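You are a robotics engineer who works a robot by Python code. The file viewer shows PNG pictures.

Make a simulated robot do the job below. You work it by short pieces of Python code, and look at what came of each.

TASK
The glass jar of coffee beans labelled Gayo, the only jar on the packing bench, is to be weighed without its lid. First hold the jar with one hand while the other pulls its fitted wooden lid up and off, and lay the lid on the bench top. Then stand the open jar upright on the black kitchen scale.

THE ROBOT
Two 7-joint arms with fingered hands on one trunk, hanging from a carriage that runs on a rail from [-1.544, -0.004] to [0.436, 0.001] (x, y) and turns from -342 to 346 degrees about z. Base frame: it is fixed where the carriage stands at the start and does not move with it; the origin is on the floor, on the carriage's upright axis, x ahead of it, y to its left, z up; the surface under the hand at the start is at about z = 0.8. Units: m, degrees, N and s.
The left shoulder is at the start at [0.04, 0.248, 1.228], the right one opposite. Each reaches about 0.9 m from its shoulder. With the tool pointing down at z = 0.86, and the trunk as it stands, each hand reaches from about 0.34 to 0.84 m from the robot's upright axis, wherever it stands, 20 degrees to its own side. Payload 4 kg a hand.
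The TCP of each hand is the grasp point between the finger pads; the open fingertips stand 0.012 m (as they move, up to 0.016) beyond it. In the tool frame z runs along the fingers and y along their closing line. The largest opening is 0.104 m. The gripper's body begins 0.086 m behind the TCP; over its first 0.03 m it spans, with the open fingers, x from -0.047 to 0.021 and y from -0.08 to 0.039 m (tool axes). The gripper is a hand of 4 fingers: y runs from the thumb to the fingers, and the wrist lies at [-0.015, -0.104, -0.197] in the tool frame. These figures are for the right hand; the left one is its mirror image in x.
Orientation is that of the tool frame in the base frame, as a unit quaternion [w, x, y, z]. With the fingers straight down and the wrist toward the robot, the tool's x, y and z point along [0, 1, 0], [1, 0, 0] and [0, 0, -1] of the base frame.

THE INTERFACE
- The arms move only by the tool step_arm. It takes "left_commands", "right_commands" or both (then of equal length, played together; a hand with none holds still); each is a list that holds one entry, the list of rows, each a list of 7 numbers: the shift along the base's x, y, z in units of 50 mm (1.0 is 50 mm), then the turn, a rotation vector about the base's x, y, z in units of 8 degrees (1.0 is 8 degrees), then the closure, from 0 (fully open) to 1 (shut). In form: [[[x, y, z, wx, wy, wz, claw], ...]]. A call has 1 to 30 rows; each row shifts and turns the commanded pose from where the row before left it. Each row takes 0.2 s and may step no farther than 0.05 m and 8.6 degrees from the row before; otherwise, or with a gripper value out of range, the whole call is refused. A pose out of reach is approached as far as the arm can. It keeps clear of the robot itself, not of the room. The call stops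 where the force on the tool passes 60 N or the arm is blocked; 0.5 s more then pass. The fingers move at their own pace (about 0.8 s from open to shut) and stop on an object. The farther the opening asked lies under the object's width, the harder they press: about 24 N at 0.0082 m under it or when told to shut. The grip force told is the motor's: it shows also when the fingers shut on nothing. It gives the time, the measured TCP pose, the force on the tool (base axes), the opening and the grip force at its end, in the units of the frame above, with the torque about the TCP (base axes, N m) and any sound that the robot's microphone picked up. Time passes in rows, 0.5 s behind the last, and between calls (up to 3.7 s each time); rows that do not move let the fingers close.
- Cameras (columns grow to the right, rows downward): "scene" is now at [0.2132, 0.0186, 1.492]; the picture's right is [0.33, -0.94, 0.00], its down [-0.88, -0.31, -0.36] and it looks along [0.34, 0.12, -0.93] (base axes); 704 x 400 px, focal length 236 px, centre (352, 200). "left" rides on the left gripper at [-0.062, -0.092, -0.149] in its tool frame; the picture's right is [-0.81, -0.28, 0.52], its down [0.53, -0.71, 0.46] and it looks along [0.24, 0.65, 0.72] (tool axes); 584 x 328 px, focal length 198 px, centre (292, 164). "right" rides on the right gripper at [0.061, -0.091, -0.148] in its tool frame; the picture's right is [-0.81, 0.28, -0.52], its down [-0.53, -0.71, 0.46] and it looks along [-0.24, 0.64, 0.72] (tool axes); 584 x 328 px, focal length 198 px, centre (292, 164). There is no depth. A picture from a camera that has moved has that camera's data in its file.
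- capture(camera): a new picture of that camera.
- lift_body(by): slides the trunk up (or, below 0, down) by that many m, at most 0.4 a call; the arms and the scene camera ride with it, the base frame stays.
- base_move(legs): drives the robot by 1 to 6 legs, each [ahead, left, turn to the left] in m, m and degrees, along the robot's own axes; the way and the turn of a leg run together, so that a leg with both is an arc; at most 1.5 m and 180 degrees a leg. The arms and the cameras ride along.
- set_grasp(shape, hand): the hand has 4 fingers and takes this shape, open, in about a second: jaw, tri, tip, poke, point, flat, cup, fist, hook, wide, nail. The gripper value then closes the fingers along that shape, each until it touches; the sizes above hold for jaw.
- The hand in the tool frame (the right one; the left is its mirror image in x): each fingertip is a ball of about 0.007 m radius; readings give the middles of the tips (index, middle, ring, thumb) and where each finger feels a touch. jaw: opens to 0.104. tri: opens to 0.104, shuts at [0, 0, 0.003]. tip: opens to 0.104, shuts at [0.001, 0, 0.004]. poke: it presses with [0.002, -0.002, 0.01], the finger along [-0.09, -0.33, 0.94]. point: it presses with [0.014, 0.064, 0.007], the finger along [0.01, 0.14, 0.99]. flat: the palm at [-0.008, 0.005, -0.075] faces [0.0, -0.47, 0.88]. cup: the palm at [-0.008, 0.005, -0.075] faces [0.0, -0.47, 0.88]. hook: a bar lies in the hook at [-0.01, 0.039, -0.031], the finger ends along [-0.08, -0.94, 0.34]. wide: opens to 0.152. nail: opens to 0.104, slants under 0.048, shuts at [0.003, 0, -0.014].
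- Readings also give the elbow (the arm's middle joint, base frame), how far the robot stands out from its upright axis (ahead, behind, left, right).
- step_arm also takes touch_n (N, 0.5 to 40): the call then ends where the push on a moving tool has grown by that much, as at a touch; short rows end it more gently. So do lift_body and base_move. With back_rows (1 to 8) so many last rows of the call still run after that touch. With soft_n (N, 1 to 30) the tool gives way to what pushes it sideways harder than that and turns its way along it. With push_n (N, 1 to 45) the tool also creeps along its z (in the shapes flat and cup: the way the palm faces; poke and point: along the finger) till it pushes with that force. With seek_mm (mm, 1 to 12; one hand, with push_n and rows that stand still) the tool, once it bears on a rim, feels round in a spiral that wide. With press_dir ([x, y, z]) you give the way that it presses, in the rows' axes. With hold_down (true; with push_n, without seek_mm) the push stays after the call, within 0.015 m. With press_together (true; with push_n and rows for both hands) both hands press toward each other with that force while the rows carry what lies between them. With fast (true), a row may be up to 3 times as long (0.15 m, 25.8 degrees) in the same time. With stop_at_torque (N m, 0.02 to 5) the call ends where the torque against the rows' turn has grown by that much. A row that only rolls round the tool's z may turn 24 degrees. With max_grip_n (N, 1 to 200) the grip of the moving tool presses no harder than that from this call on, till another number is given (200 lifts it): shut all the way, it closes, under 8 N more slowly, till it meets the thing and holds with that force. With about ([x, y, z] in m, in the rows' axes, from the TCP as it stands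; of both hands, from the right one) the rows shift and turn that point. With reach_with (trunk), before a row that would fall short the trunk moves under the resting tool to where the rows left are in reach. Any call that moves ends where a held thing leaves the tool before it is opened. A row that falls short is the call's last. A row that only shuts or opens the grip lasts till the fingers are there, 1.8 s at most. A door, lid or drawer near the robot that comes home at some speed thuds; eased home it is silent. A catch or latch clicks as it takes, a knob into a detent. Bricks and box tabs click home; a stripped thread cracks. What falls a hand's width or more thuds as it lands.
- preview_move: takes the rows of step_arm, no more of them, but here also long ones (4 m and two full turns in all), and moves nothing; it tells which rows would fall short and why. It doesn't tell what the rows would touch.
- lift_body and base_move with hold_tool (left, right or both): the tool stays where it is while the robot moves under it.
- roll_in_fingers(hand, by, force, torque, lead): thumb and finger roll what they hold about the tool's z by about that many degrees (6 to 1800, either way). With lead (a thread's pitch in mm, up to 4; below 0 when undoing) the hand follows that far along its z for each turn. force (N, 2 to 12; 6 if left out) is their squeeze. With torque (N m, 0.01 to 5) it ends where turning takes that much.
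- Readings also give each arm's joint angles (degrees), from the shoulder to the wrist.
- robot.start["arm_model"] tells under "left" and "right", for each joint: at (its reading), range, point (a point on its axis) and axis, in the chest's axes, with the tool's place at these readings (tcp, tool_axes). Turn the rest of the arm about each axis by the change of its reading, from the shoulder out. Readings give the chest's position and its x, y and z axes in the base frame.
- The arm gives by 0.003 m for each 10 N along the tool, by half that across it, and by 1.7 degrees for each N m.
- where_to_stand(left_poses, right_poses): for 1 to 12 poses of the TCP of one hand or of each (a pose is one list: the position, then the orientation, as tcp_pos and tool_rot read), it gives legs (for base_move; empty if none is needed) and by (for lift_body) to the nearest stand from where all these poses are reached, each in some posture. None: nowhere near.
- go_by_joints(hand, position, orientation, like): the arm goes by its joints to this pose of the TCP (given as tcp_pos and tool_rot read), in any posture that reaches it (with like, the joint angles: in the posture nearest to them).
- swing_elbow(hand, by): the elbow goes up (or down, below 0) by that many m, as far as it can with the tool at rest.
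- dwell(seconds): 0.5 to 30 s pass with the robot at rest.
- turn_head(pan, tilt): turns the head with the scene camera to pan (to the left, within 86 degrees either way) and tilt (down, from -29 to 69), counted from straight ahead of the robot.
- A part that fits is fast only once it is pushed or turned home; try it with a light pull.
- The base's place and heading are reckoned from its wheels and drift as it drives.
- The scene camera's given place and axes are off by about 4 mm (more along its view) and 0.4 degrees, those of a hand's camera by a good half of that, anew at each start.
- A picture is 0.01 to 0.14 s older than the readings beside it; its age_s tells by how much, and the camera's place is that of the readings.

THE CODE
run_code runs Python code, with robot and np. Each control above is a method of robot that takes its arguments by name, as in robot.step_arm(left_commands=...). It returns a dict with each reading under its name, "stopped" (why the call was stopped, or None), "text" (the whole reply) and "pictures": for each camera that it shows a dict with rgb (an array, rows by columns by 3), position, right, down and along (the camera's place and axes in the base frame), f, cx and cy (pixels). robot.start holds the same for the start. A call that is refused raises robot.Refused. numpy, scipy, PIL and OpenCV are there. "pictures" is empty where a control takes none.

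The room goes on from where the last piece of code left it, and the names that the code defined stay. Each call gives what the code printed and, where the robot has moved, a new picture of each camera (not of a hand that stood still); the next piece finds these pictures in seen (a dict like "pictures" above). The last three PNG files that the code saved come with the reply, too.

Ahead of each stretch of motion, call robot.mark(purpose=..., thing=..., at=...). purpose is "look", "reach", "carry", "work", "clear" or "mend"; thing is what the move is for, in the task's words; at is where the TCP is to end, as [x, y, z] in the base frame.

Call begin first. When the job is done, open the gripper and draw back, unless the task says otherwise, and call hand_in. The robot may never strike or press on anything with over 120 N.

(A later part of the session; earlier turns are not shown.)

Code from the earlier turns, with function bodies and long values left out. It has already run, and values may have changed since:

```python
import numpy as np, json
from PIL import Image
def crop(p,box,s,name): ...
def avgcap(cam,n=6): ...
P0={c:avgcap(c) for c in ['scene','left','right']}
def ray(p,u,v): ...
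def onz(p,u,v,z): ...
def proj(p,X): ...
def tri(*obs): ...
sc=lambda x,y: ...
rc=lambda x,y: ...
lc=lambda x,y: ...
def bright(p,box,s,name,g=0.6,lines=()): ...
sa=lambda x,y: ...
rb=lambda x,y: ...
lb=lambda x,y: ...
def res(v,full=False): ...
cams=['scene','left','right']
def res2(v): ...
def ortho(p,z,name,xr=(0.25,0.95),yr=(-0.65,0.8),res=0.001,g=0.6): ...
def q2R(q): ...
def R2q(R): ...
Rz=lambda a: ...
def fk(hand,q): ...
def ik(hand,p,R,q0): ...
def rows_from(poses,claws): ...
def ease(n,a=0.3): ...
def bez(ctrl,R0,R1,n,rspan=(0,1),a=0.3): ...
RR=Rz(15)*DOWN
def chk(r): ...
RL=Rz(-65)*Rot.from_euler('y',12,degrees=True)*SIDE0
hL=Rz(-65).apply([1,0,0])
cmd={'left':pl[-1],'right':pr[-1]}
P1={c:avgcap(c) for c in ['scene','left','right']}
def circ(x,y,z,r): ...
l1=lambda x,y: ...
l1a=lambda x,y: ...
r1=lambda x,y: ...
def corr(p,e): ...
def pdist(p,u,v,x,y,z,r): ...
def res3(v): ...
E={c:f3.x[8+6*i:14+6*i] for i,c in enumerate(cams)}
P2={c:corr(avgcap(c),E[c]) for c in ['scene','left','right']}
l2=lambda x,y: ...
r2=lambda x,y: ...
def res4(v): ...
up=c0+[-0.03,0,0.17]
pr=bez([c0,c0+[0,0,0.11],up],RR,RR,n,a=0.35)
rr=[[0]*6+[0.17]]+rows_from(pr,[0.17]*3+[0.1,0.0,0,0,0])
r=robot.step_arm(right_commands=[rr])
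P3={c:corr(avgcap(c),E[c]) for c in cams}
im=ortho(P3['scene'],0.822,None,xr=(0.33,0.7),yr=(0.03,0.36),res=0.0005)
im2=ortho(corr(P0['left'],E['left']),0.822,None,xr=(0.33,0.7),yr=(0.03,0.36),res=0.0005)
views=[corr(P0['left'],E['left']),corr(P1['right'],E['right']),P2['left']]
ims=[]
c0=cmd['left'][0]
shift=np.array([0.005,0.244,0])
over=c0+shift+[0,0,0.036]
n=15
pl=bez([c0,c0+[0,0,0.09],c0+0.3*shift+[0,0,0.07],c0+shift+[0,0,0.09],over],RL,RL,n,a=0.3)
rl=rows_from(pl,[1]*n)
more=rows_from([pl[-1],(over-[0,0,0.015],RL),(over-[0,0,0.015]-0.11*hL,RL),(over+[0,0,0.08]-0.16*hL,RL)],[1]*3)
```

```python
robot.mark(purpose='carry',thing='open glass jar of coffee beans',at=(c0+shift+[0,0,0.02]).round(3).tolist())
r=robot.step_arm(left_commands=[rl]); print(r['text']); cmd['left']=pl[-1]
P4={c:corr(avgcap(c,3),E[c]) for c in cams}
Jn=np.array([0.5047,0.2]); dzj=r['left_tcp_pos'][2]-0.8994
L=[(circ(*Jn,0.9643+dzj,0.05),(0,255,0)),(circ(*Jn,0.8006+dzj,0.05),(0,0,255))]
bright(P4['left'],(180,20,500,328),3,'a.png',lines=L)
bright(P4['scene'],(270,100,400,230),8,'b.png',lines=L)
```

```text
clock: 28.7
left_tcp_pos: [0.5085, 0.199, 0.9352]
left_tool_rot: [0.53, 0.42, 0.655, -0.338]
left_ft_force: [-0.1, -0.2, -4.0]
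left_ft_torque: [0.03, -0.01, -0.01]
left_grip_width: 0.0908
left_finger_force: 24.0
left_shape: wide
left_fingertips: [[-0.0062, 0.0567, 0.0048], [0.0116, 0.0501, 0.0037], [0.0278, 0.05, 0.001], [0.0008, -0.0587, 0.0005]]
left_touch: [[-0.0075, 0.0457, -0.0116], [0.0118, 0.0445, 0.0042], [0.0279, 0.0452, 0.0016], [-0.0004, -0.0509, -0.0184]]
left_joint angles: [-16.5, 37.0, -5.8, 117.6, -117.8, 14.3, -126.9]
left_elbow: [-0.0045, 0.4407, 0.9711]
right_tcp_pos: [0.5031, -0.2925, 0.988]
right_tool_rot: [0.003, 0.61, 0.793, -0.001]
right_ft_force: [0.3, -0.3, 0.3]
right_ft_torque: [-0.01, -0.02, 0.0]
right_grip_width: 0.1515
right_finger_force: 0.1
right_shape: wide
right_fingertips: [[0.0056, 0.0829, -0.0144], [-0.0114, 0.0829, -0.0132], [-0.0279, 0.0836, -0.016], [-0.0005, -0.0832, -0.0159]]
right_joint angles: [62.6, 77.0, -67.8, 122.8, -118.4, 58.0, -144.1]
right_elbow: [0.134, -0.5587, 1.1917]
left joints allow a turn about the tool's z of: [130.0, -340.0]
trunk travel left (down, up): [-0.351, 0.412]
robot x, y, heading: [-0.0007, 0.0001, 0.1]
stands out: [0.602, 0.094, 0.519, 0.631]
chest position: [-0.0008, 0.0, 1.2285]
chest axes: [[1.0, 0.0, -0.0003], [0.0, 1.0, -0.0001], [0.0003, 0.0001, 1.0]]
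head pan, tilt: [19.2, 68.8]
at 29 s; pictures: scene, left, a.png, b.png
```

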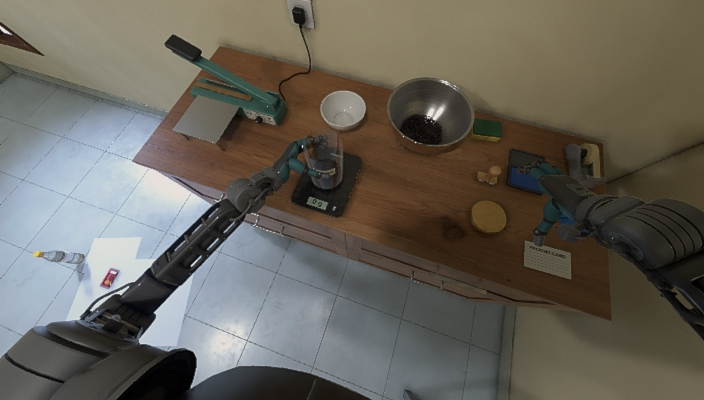

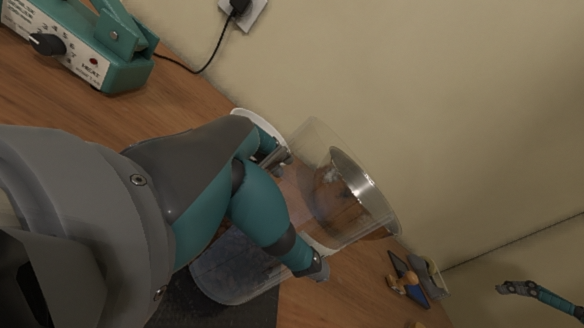

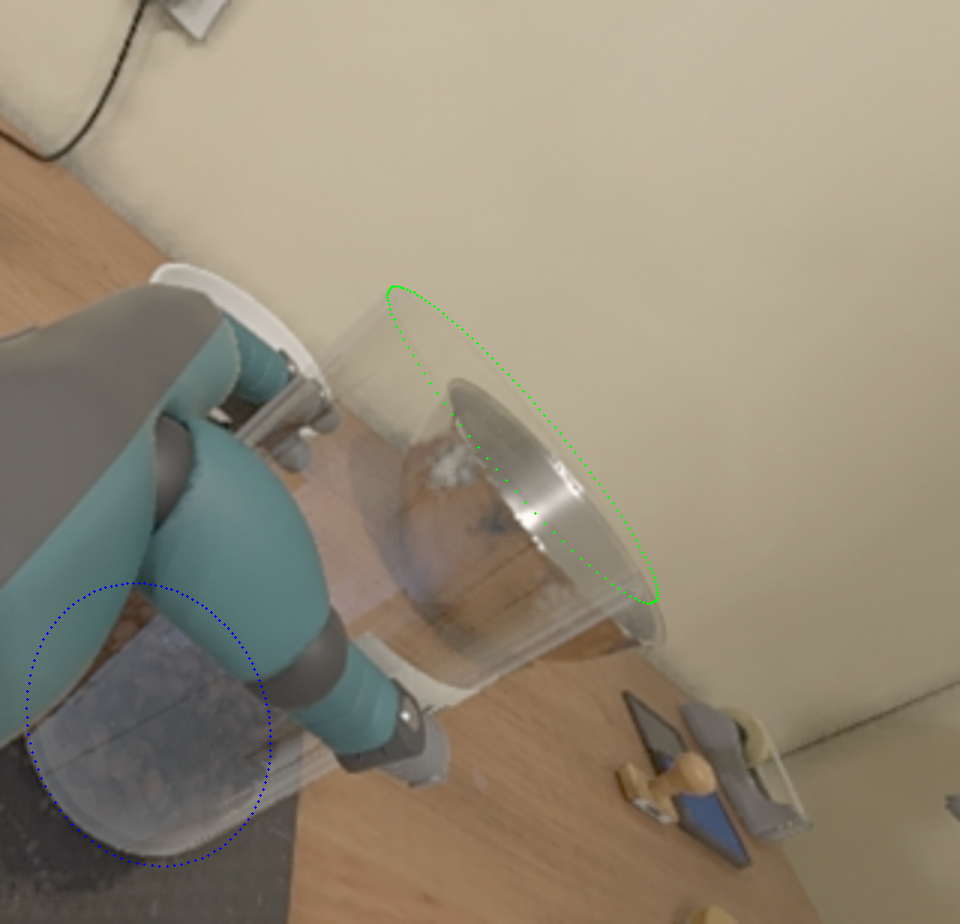

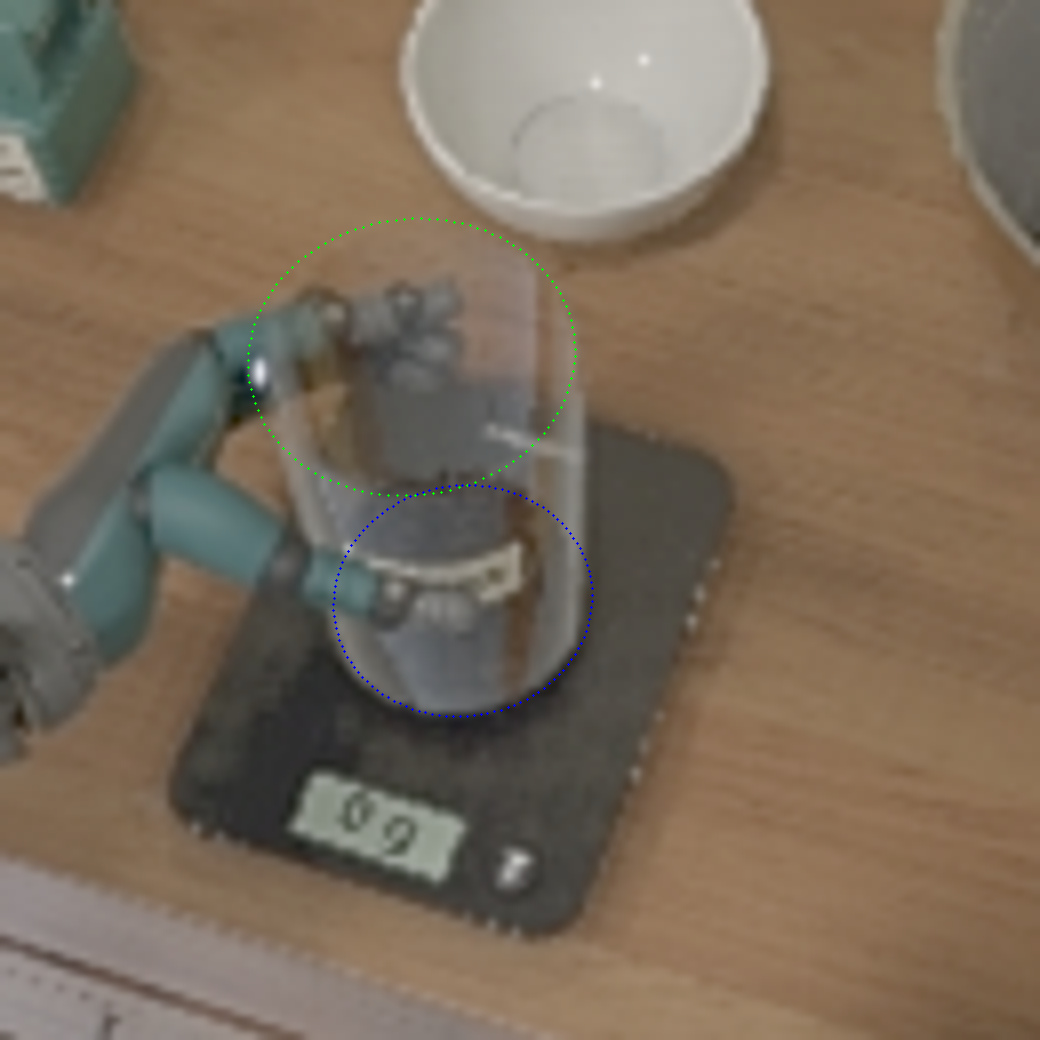

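```python
r=robot.step_arm(left_commands=[[[0,0,-d/0.05,0,0,0,1.0] for d in [0.004,0.004,0.003,0.002,0.002,0.002,0.002,0.002,0.002,0.002]]],touch_n=4.5); print(r['text'])
bright(avgcap('scene',3),(270,100,400,230),8,'b.png')
```

```text
clock: 31.0
left_tcp_pos: [0.5089, 0.1989, 0.9188]
left_tool_rot: [0.53, 0.42, 0.655, -0.337]
left_ft_force: [-0.4, 0.2, -1.2]
left_ft_torque: [-0.07, -0.06, 0.01]
left_grip_width: 0.0907
left_finger_force: 24.6
left_shape: wide
left_fingertips: [[-0.0062, 0.0567, 0.0048], [0.0107, 0.0509, 0.0049], [0.0268, 0.0494, 0.0003], [-0.0002, -0.0592, 0.0011]]
left_touch: [[-0.007, 0.0464, -0.0119], [0.0111, 0.0452, 0.0039], [0.0273, 0.0455, 0.0011], [-0.0024, -0.0506, -0.0178]]
left_joint angles: [-15.7, 38.9, -8.9, 115.1, -115.4, 10.5, -128.8]
left_elbow: [0.0012, 0.4456, 0.9763]
right_tcp_pos: [0.5032, -0.2921, 0.9879]
right_tool_rot: [0.003, 0.61, 0.793, -0.001]
right_ft_force: [0.0, -0.1, -0.4]
right_ft_torque: [0.0, 0.01, 0.01]
right_grip_width: 0.1515
right_finger_force: 0.0
right_shape: wide
right_fingertips: [[0.0056, 0.0829, -0.0144], [-0.0114, 0.0829, -0.0132], [-0.0279, 0.0836, -0.016], [-0.0005, -0.0832, -0.0159]]
right_joint angles: [62.6, 77.0, -67.8, 122.8, -118.4, 58.0, -144.1]
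right_elbow: [0.134, -0.5587, 1.1917]
left joints allow a turn about the tool's z of: [130.0, -340.0]
trunk travel left (down, up): [-0.351, 0.412]
robot x, y, heading: [-0.0007, 0.0001, 0.1]
stands out: [0.602, 0.094, 0.528, 0.631]
chest position: [-0.0006, 0.0003, 1.2285]
chest axes: [[1.0, 0.0, -0.0001], [0.0, 1.0, 0.0002], [0.0001, -0.0002, 1.0]]
head pan, tilt: [19.2, 68.8]
stopped in row 9 (left hand): the force on the tool changed by as much as was asked; the commanded pose now lies on the row's line, as far along as the tool got
at 31 s; pictures: scene, left, b.png
```

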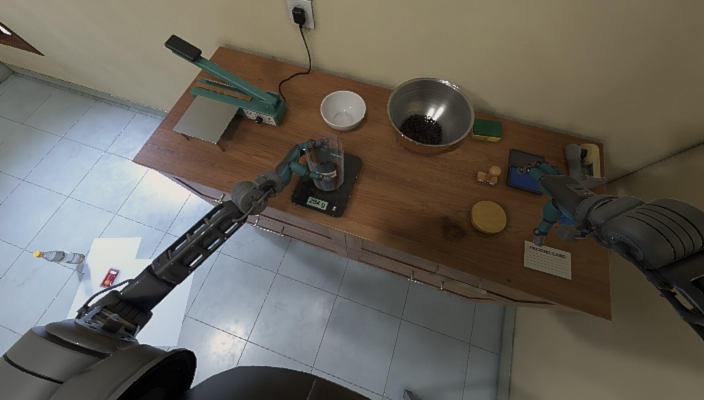

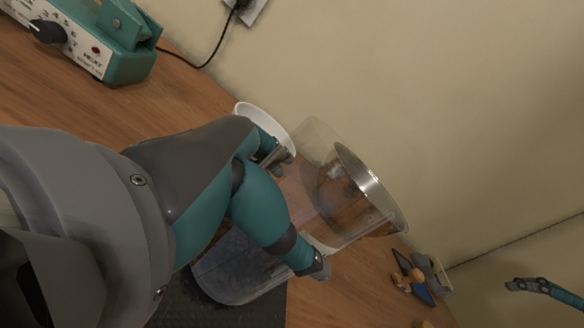

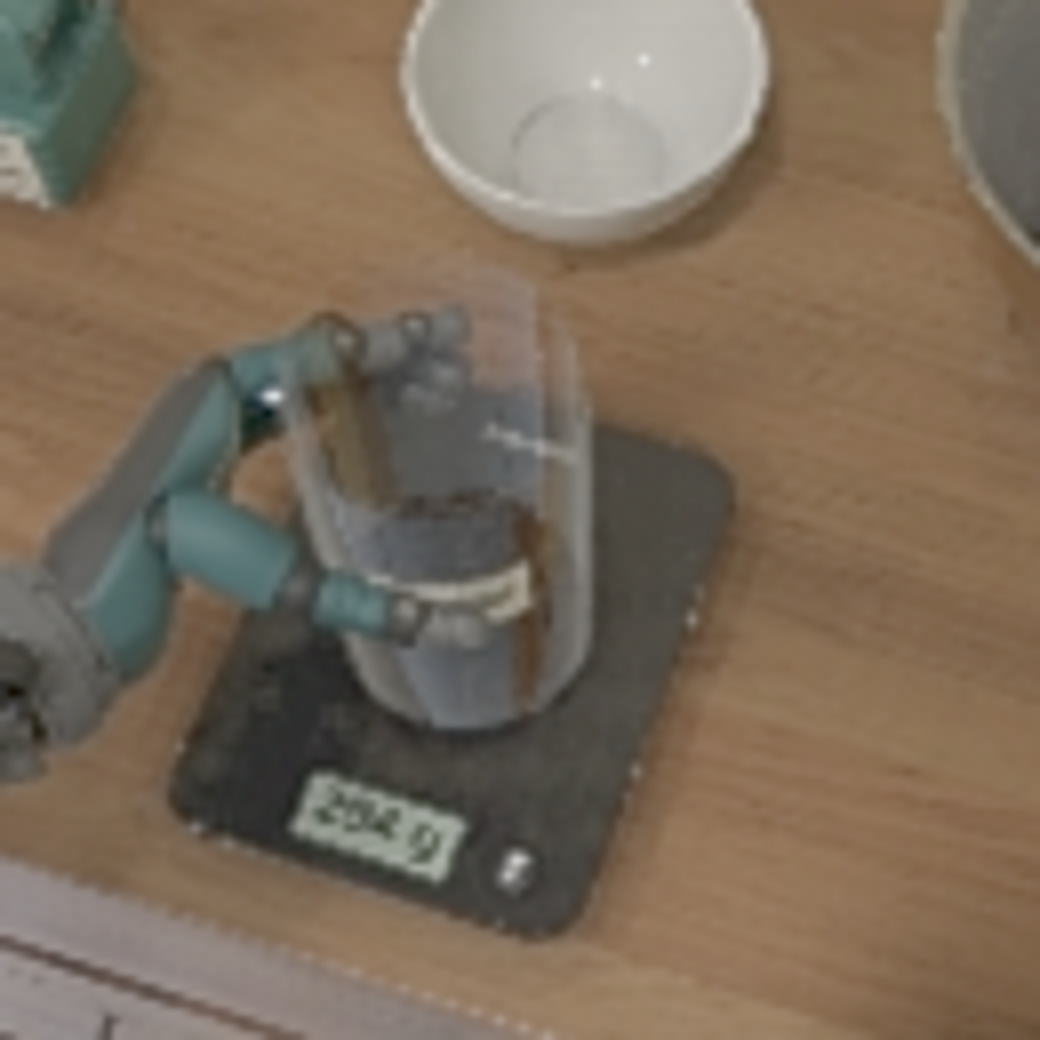

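```python
c0=np.array(r['left_tcp_pos']); end=c0-0.16*hL+[0,0,0.07]
n=10
pl=bez([c0,c0-0.11*hL+[0,0,0.015],end],RL,RL,n,a=0.35)
rl=[[0]*6+[0.0]]+rows_from(pl,[0]*n)
pv=robot.preview_move(left_commands=[rl])['text']; print(pv); assert 'every row is in reach' in pv
robot.mark(purpose='clear',thing='open glass jar of coffee beans',at=end.round(3).tolist())
r=robot.step_arm(left_commands=[rl]); print(r['text'])
P5={c:corr(avgcap(c,4),E[c]) for c in cams}
L=[(circ(0.503,0.2,0.984,0.05),(0,255,0)),(circ(0.503,0.2,0.82,0.05),(0,0,255))]
bright(P5['scene'],(270,100,400,230),8,'a.png',lines=L)
bright(P5['left'],(150,100,480,328),3,'b.png',lines=L)
a=ortho(corr(P0['scene'],E['scene']),0.80,None); b=ortho(P5['scene'],0.80,None)
Image.fromarray(np.vstack([a,b])).save('c.png')
```

```text
every row is in reach
left fingertips at the last pose, as now bent (base frame): [[0.494, 0.362, 0.994], [0.488, 0.362, 0.977], [0.485, 0.369, 0.963], [0.388, 0.317, 0.99]]
clock: 34.6
left_tcp_pos: [0.4413, 0.3442, 0.9895]
left_tool_rot: [0.529, 0.42, 0.655, -0.338]
left_ft_force: [-0.6, -0.6, 0.1]
left_ft_torque: [-0.02, -0.01, 0.02]
left_grip_width: 0.152
left_finger_force: 0.1
left_shape: wide
left_fingertips: [[-0.0059, 0.0833, -0.0153], [0.0116, 0.0829, -0.0132], [0.0276, 0.0825, -0.0163], [0.0004, -0.0825, -0.0156]]
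left_joint angles: [-67.7, 68.4, 35.8, 121.6, -148.3, -15.5, -67.5]
left_elbow: [-0.0466, 0.5592, 1.1674]
right_tcp_pos: [0.5034, -0.2923, 0.9881]
right_tool_rot: [0.003, 0.61, 0.793, -0.001]
right_ft_force: [0.0, 0.3, 0.4]
right_ft_torque: [0.01, 0.03, -0.01]
right_grip_width: 0.1515
right_finger_force: 0.0
right_shape: wide
right_fingertips: [[0.0056, 0.0829, -0.0144], [-0.0114, 0.0829, -0.0132], [-0.0279, 0.0836, -0.016], [-0.0005, -0.0832, -0.0159]]
right_joint angles: [62.6, 77.0, -67.7, 122.8, -118.4, 58.0, -144.2]
right_elbow: [0.134, -0.5587, 1.1917]
left joints allow a turn about the tool's z of: [120.0, 0.0]
trunk travel left (down, up): [-0.351, 0.412]
robot x, y, heading: [-0.0007, 0.0001, 0.1]
stands out: [0.602, 0.117, 0.63, 0.631]
chest position: [-0.0005, 0.0002, 1.228]
chest axes: [[1.0, 0.0, -0.0001], [0.0, 1.0, 0.0001], [0.0001, -0.0001, 1.0]]
head pan, tilt: [19.2, 68.8]
at 35 s; pictures: scene, left, a.png, b.png, c.png
```

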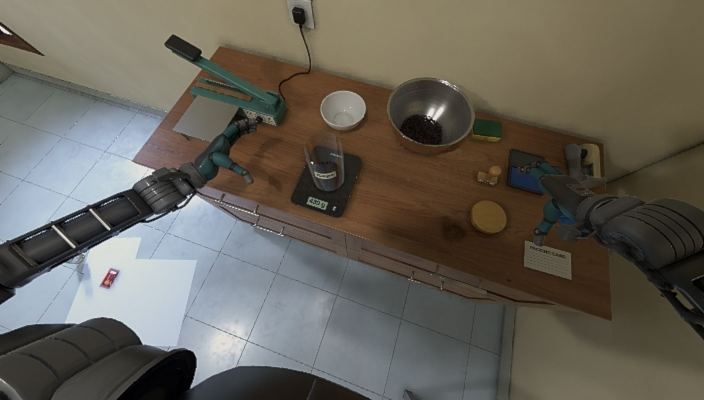

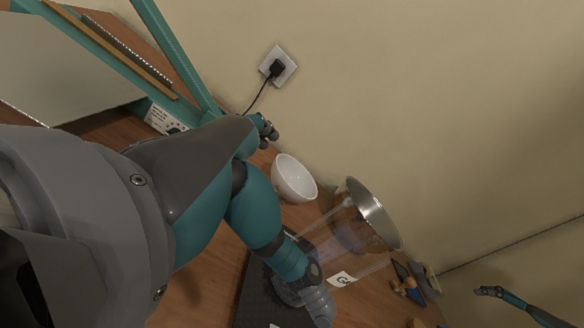

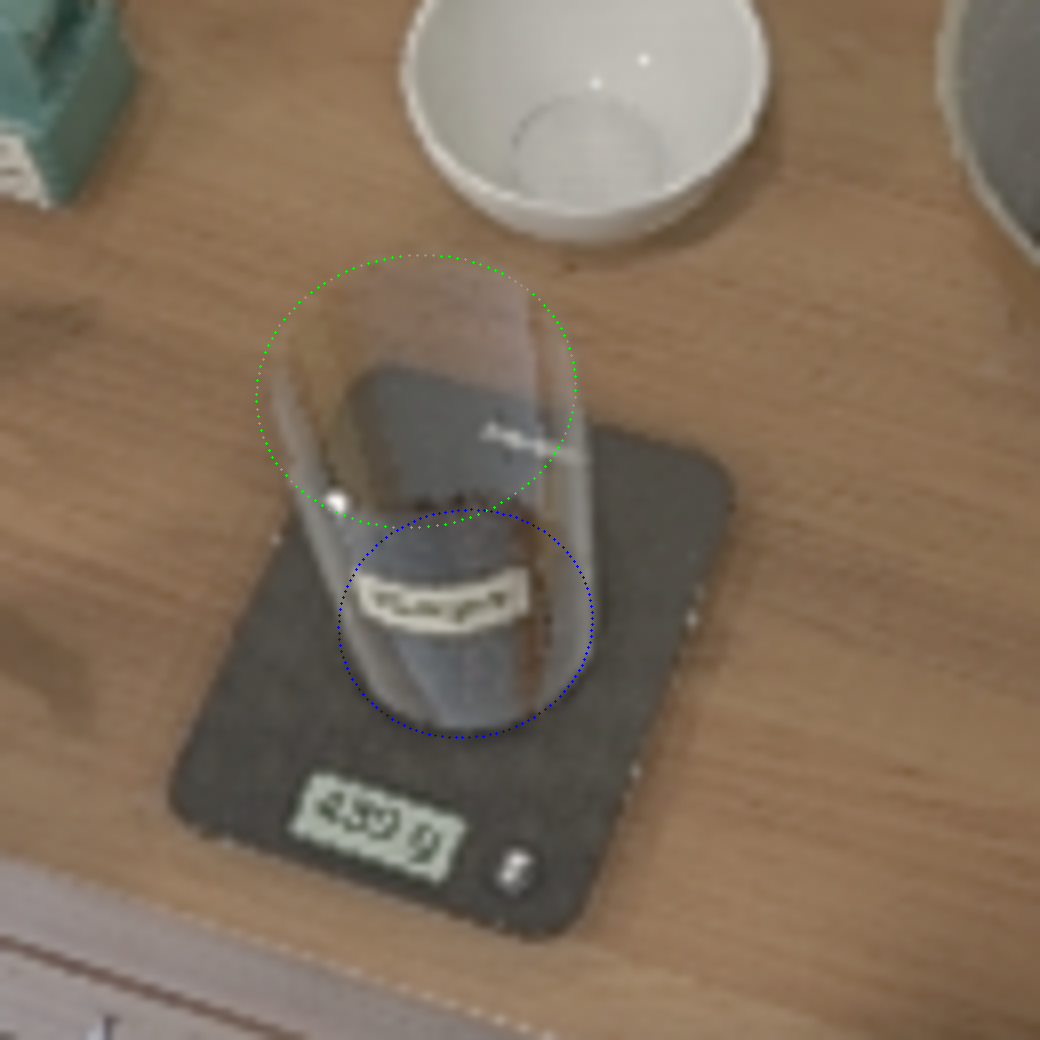

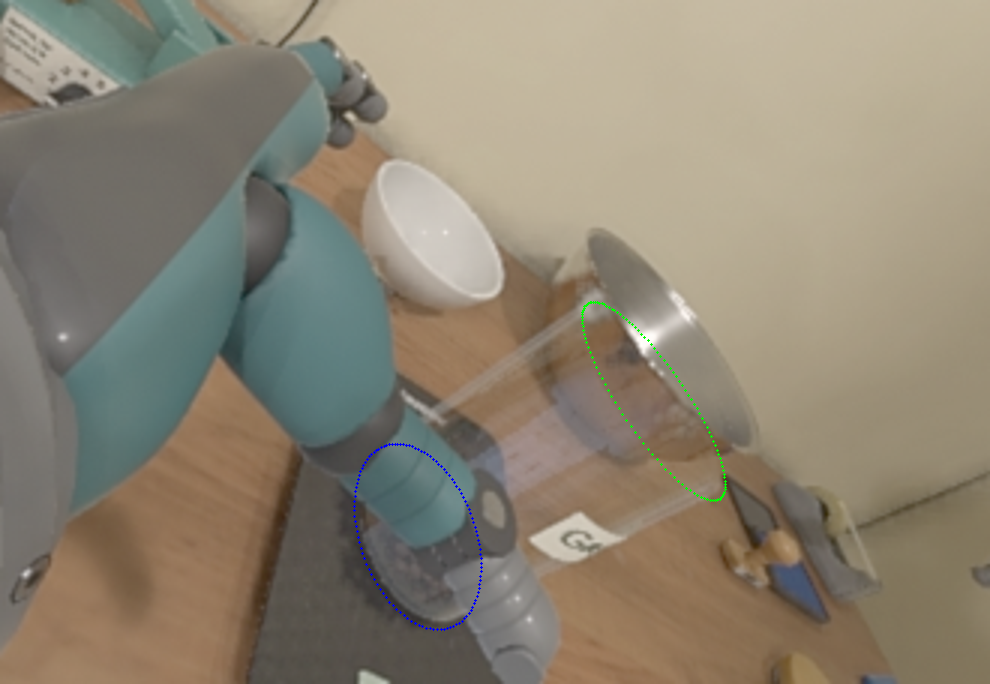

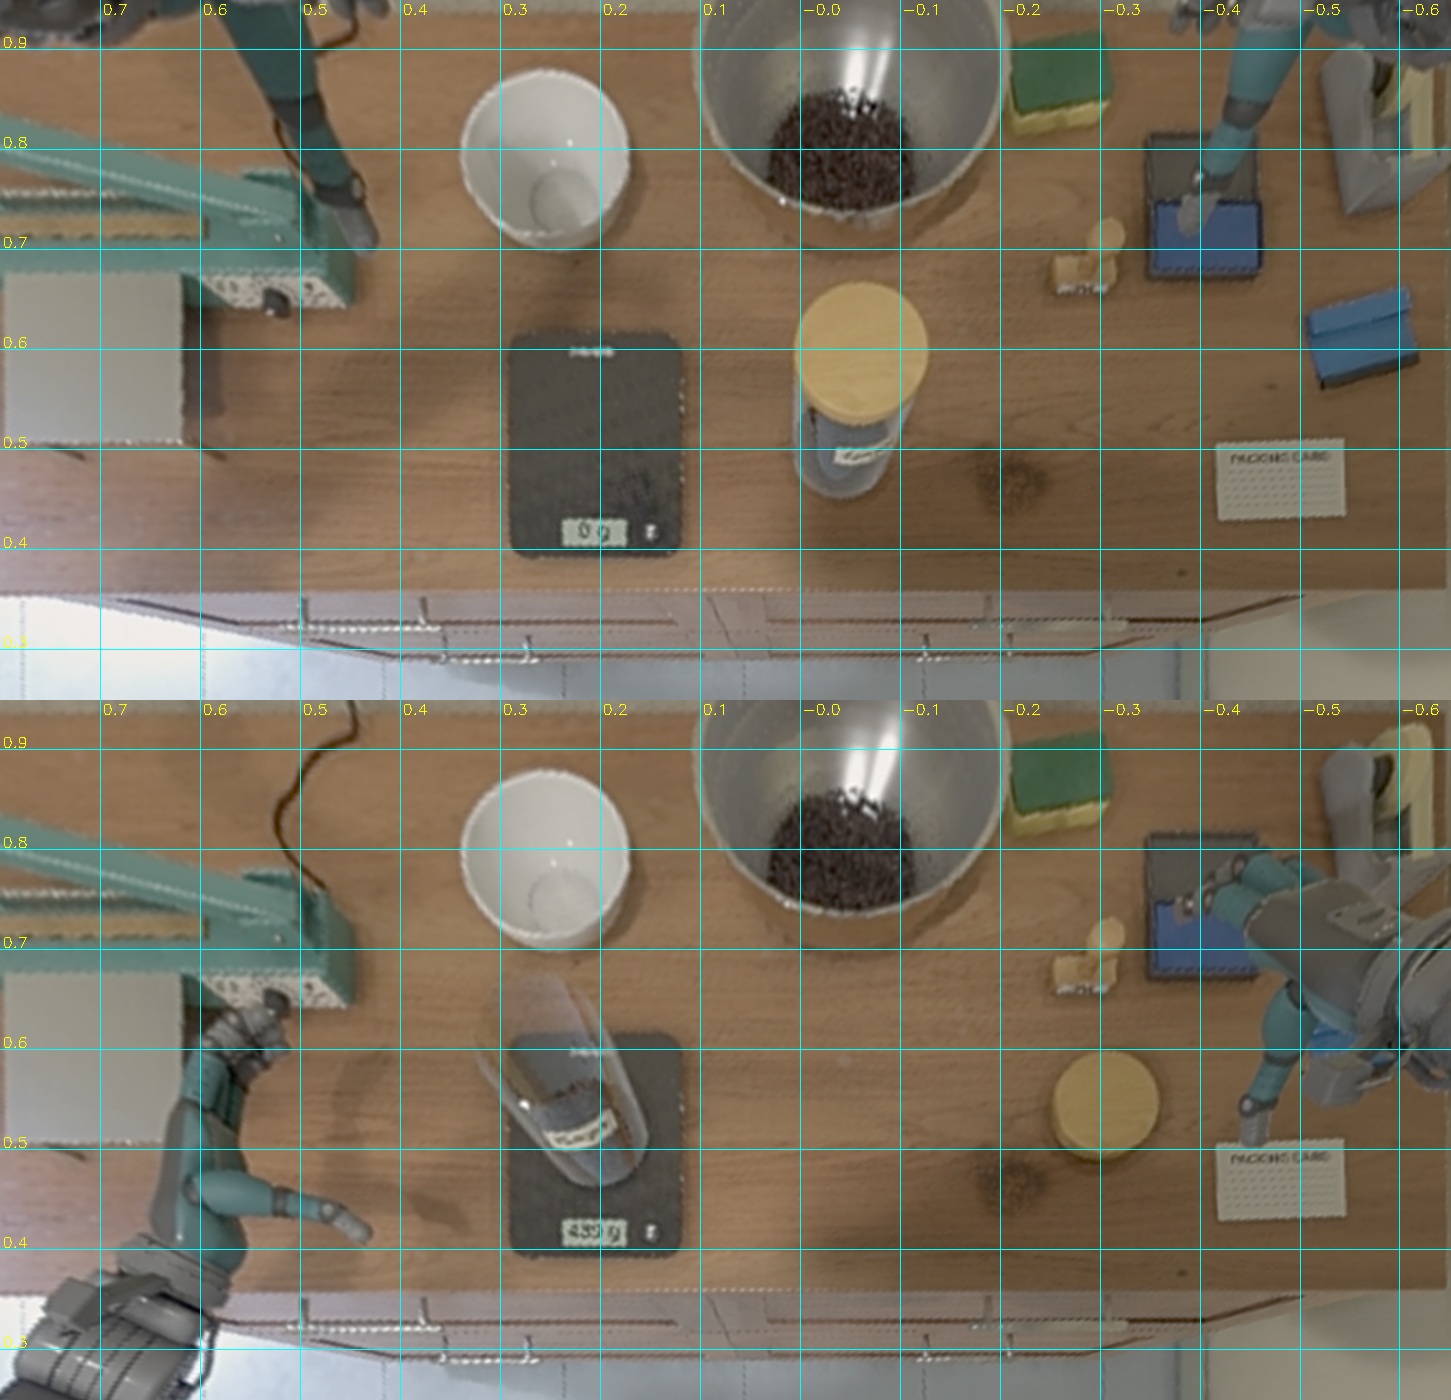

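Request:
hand_in()

```text
Handed in.
```

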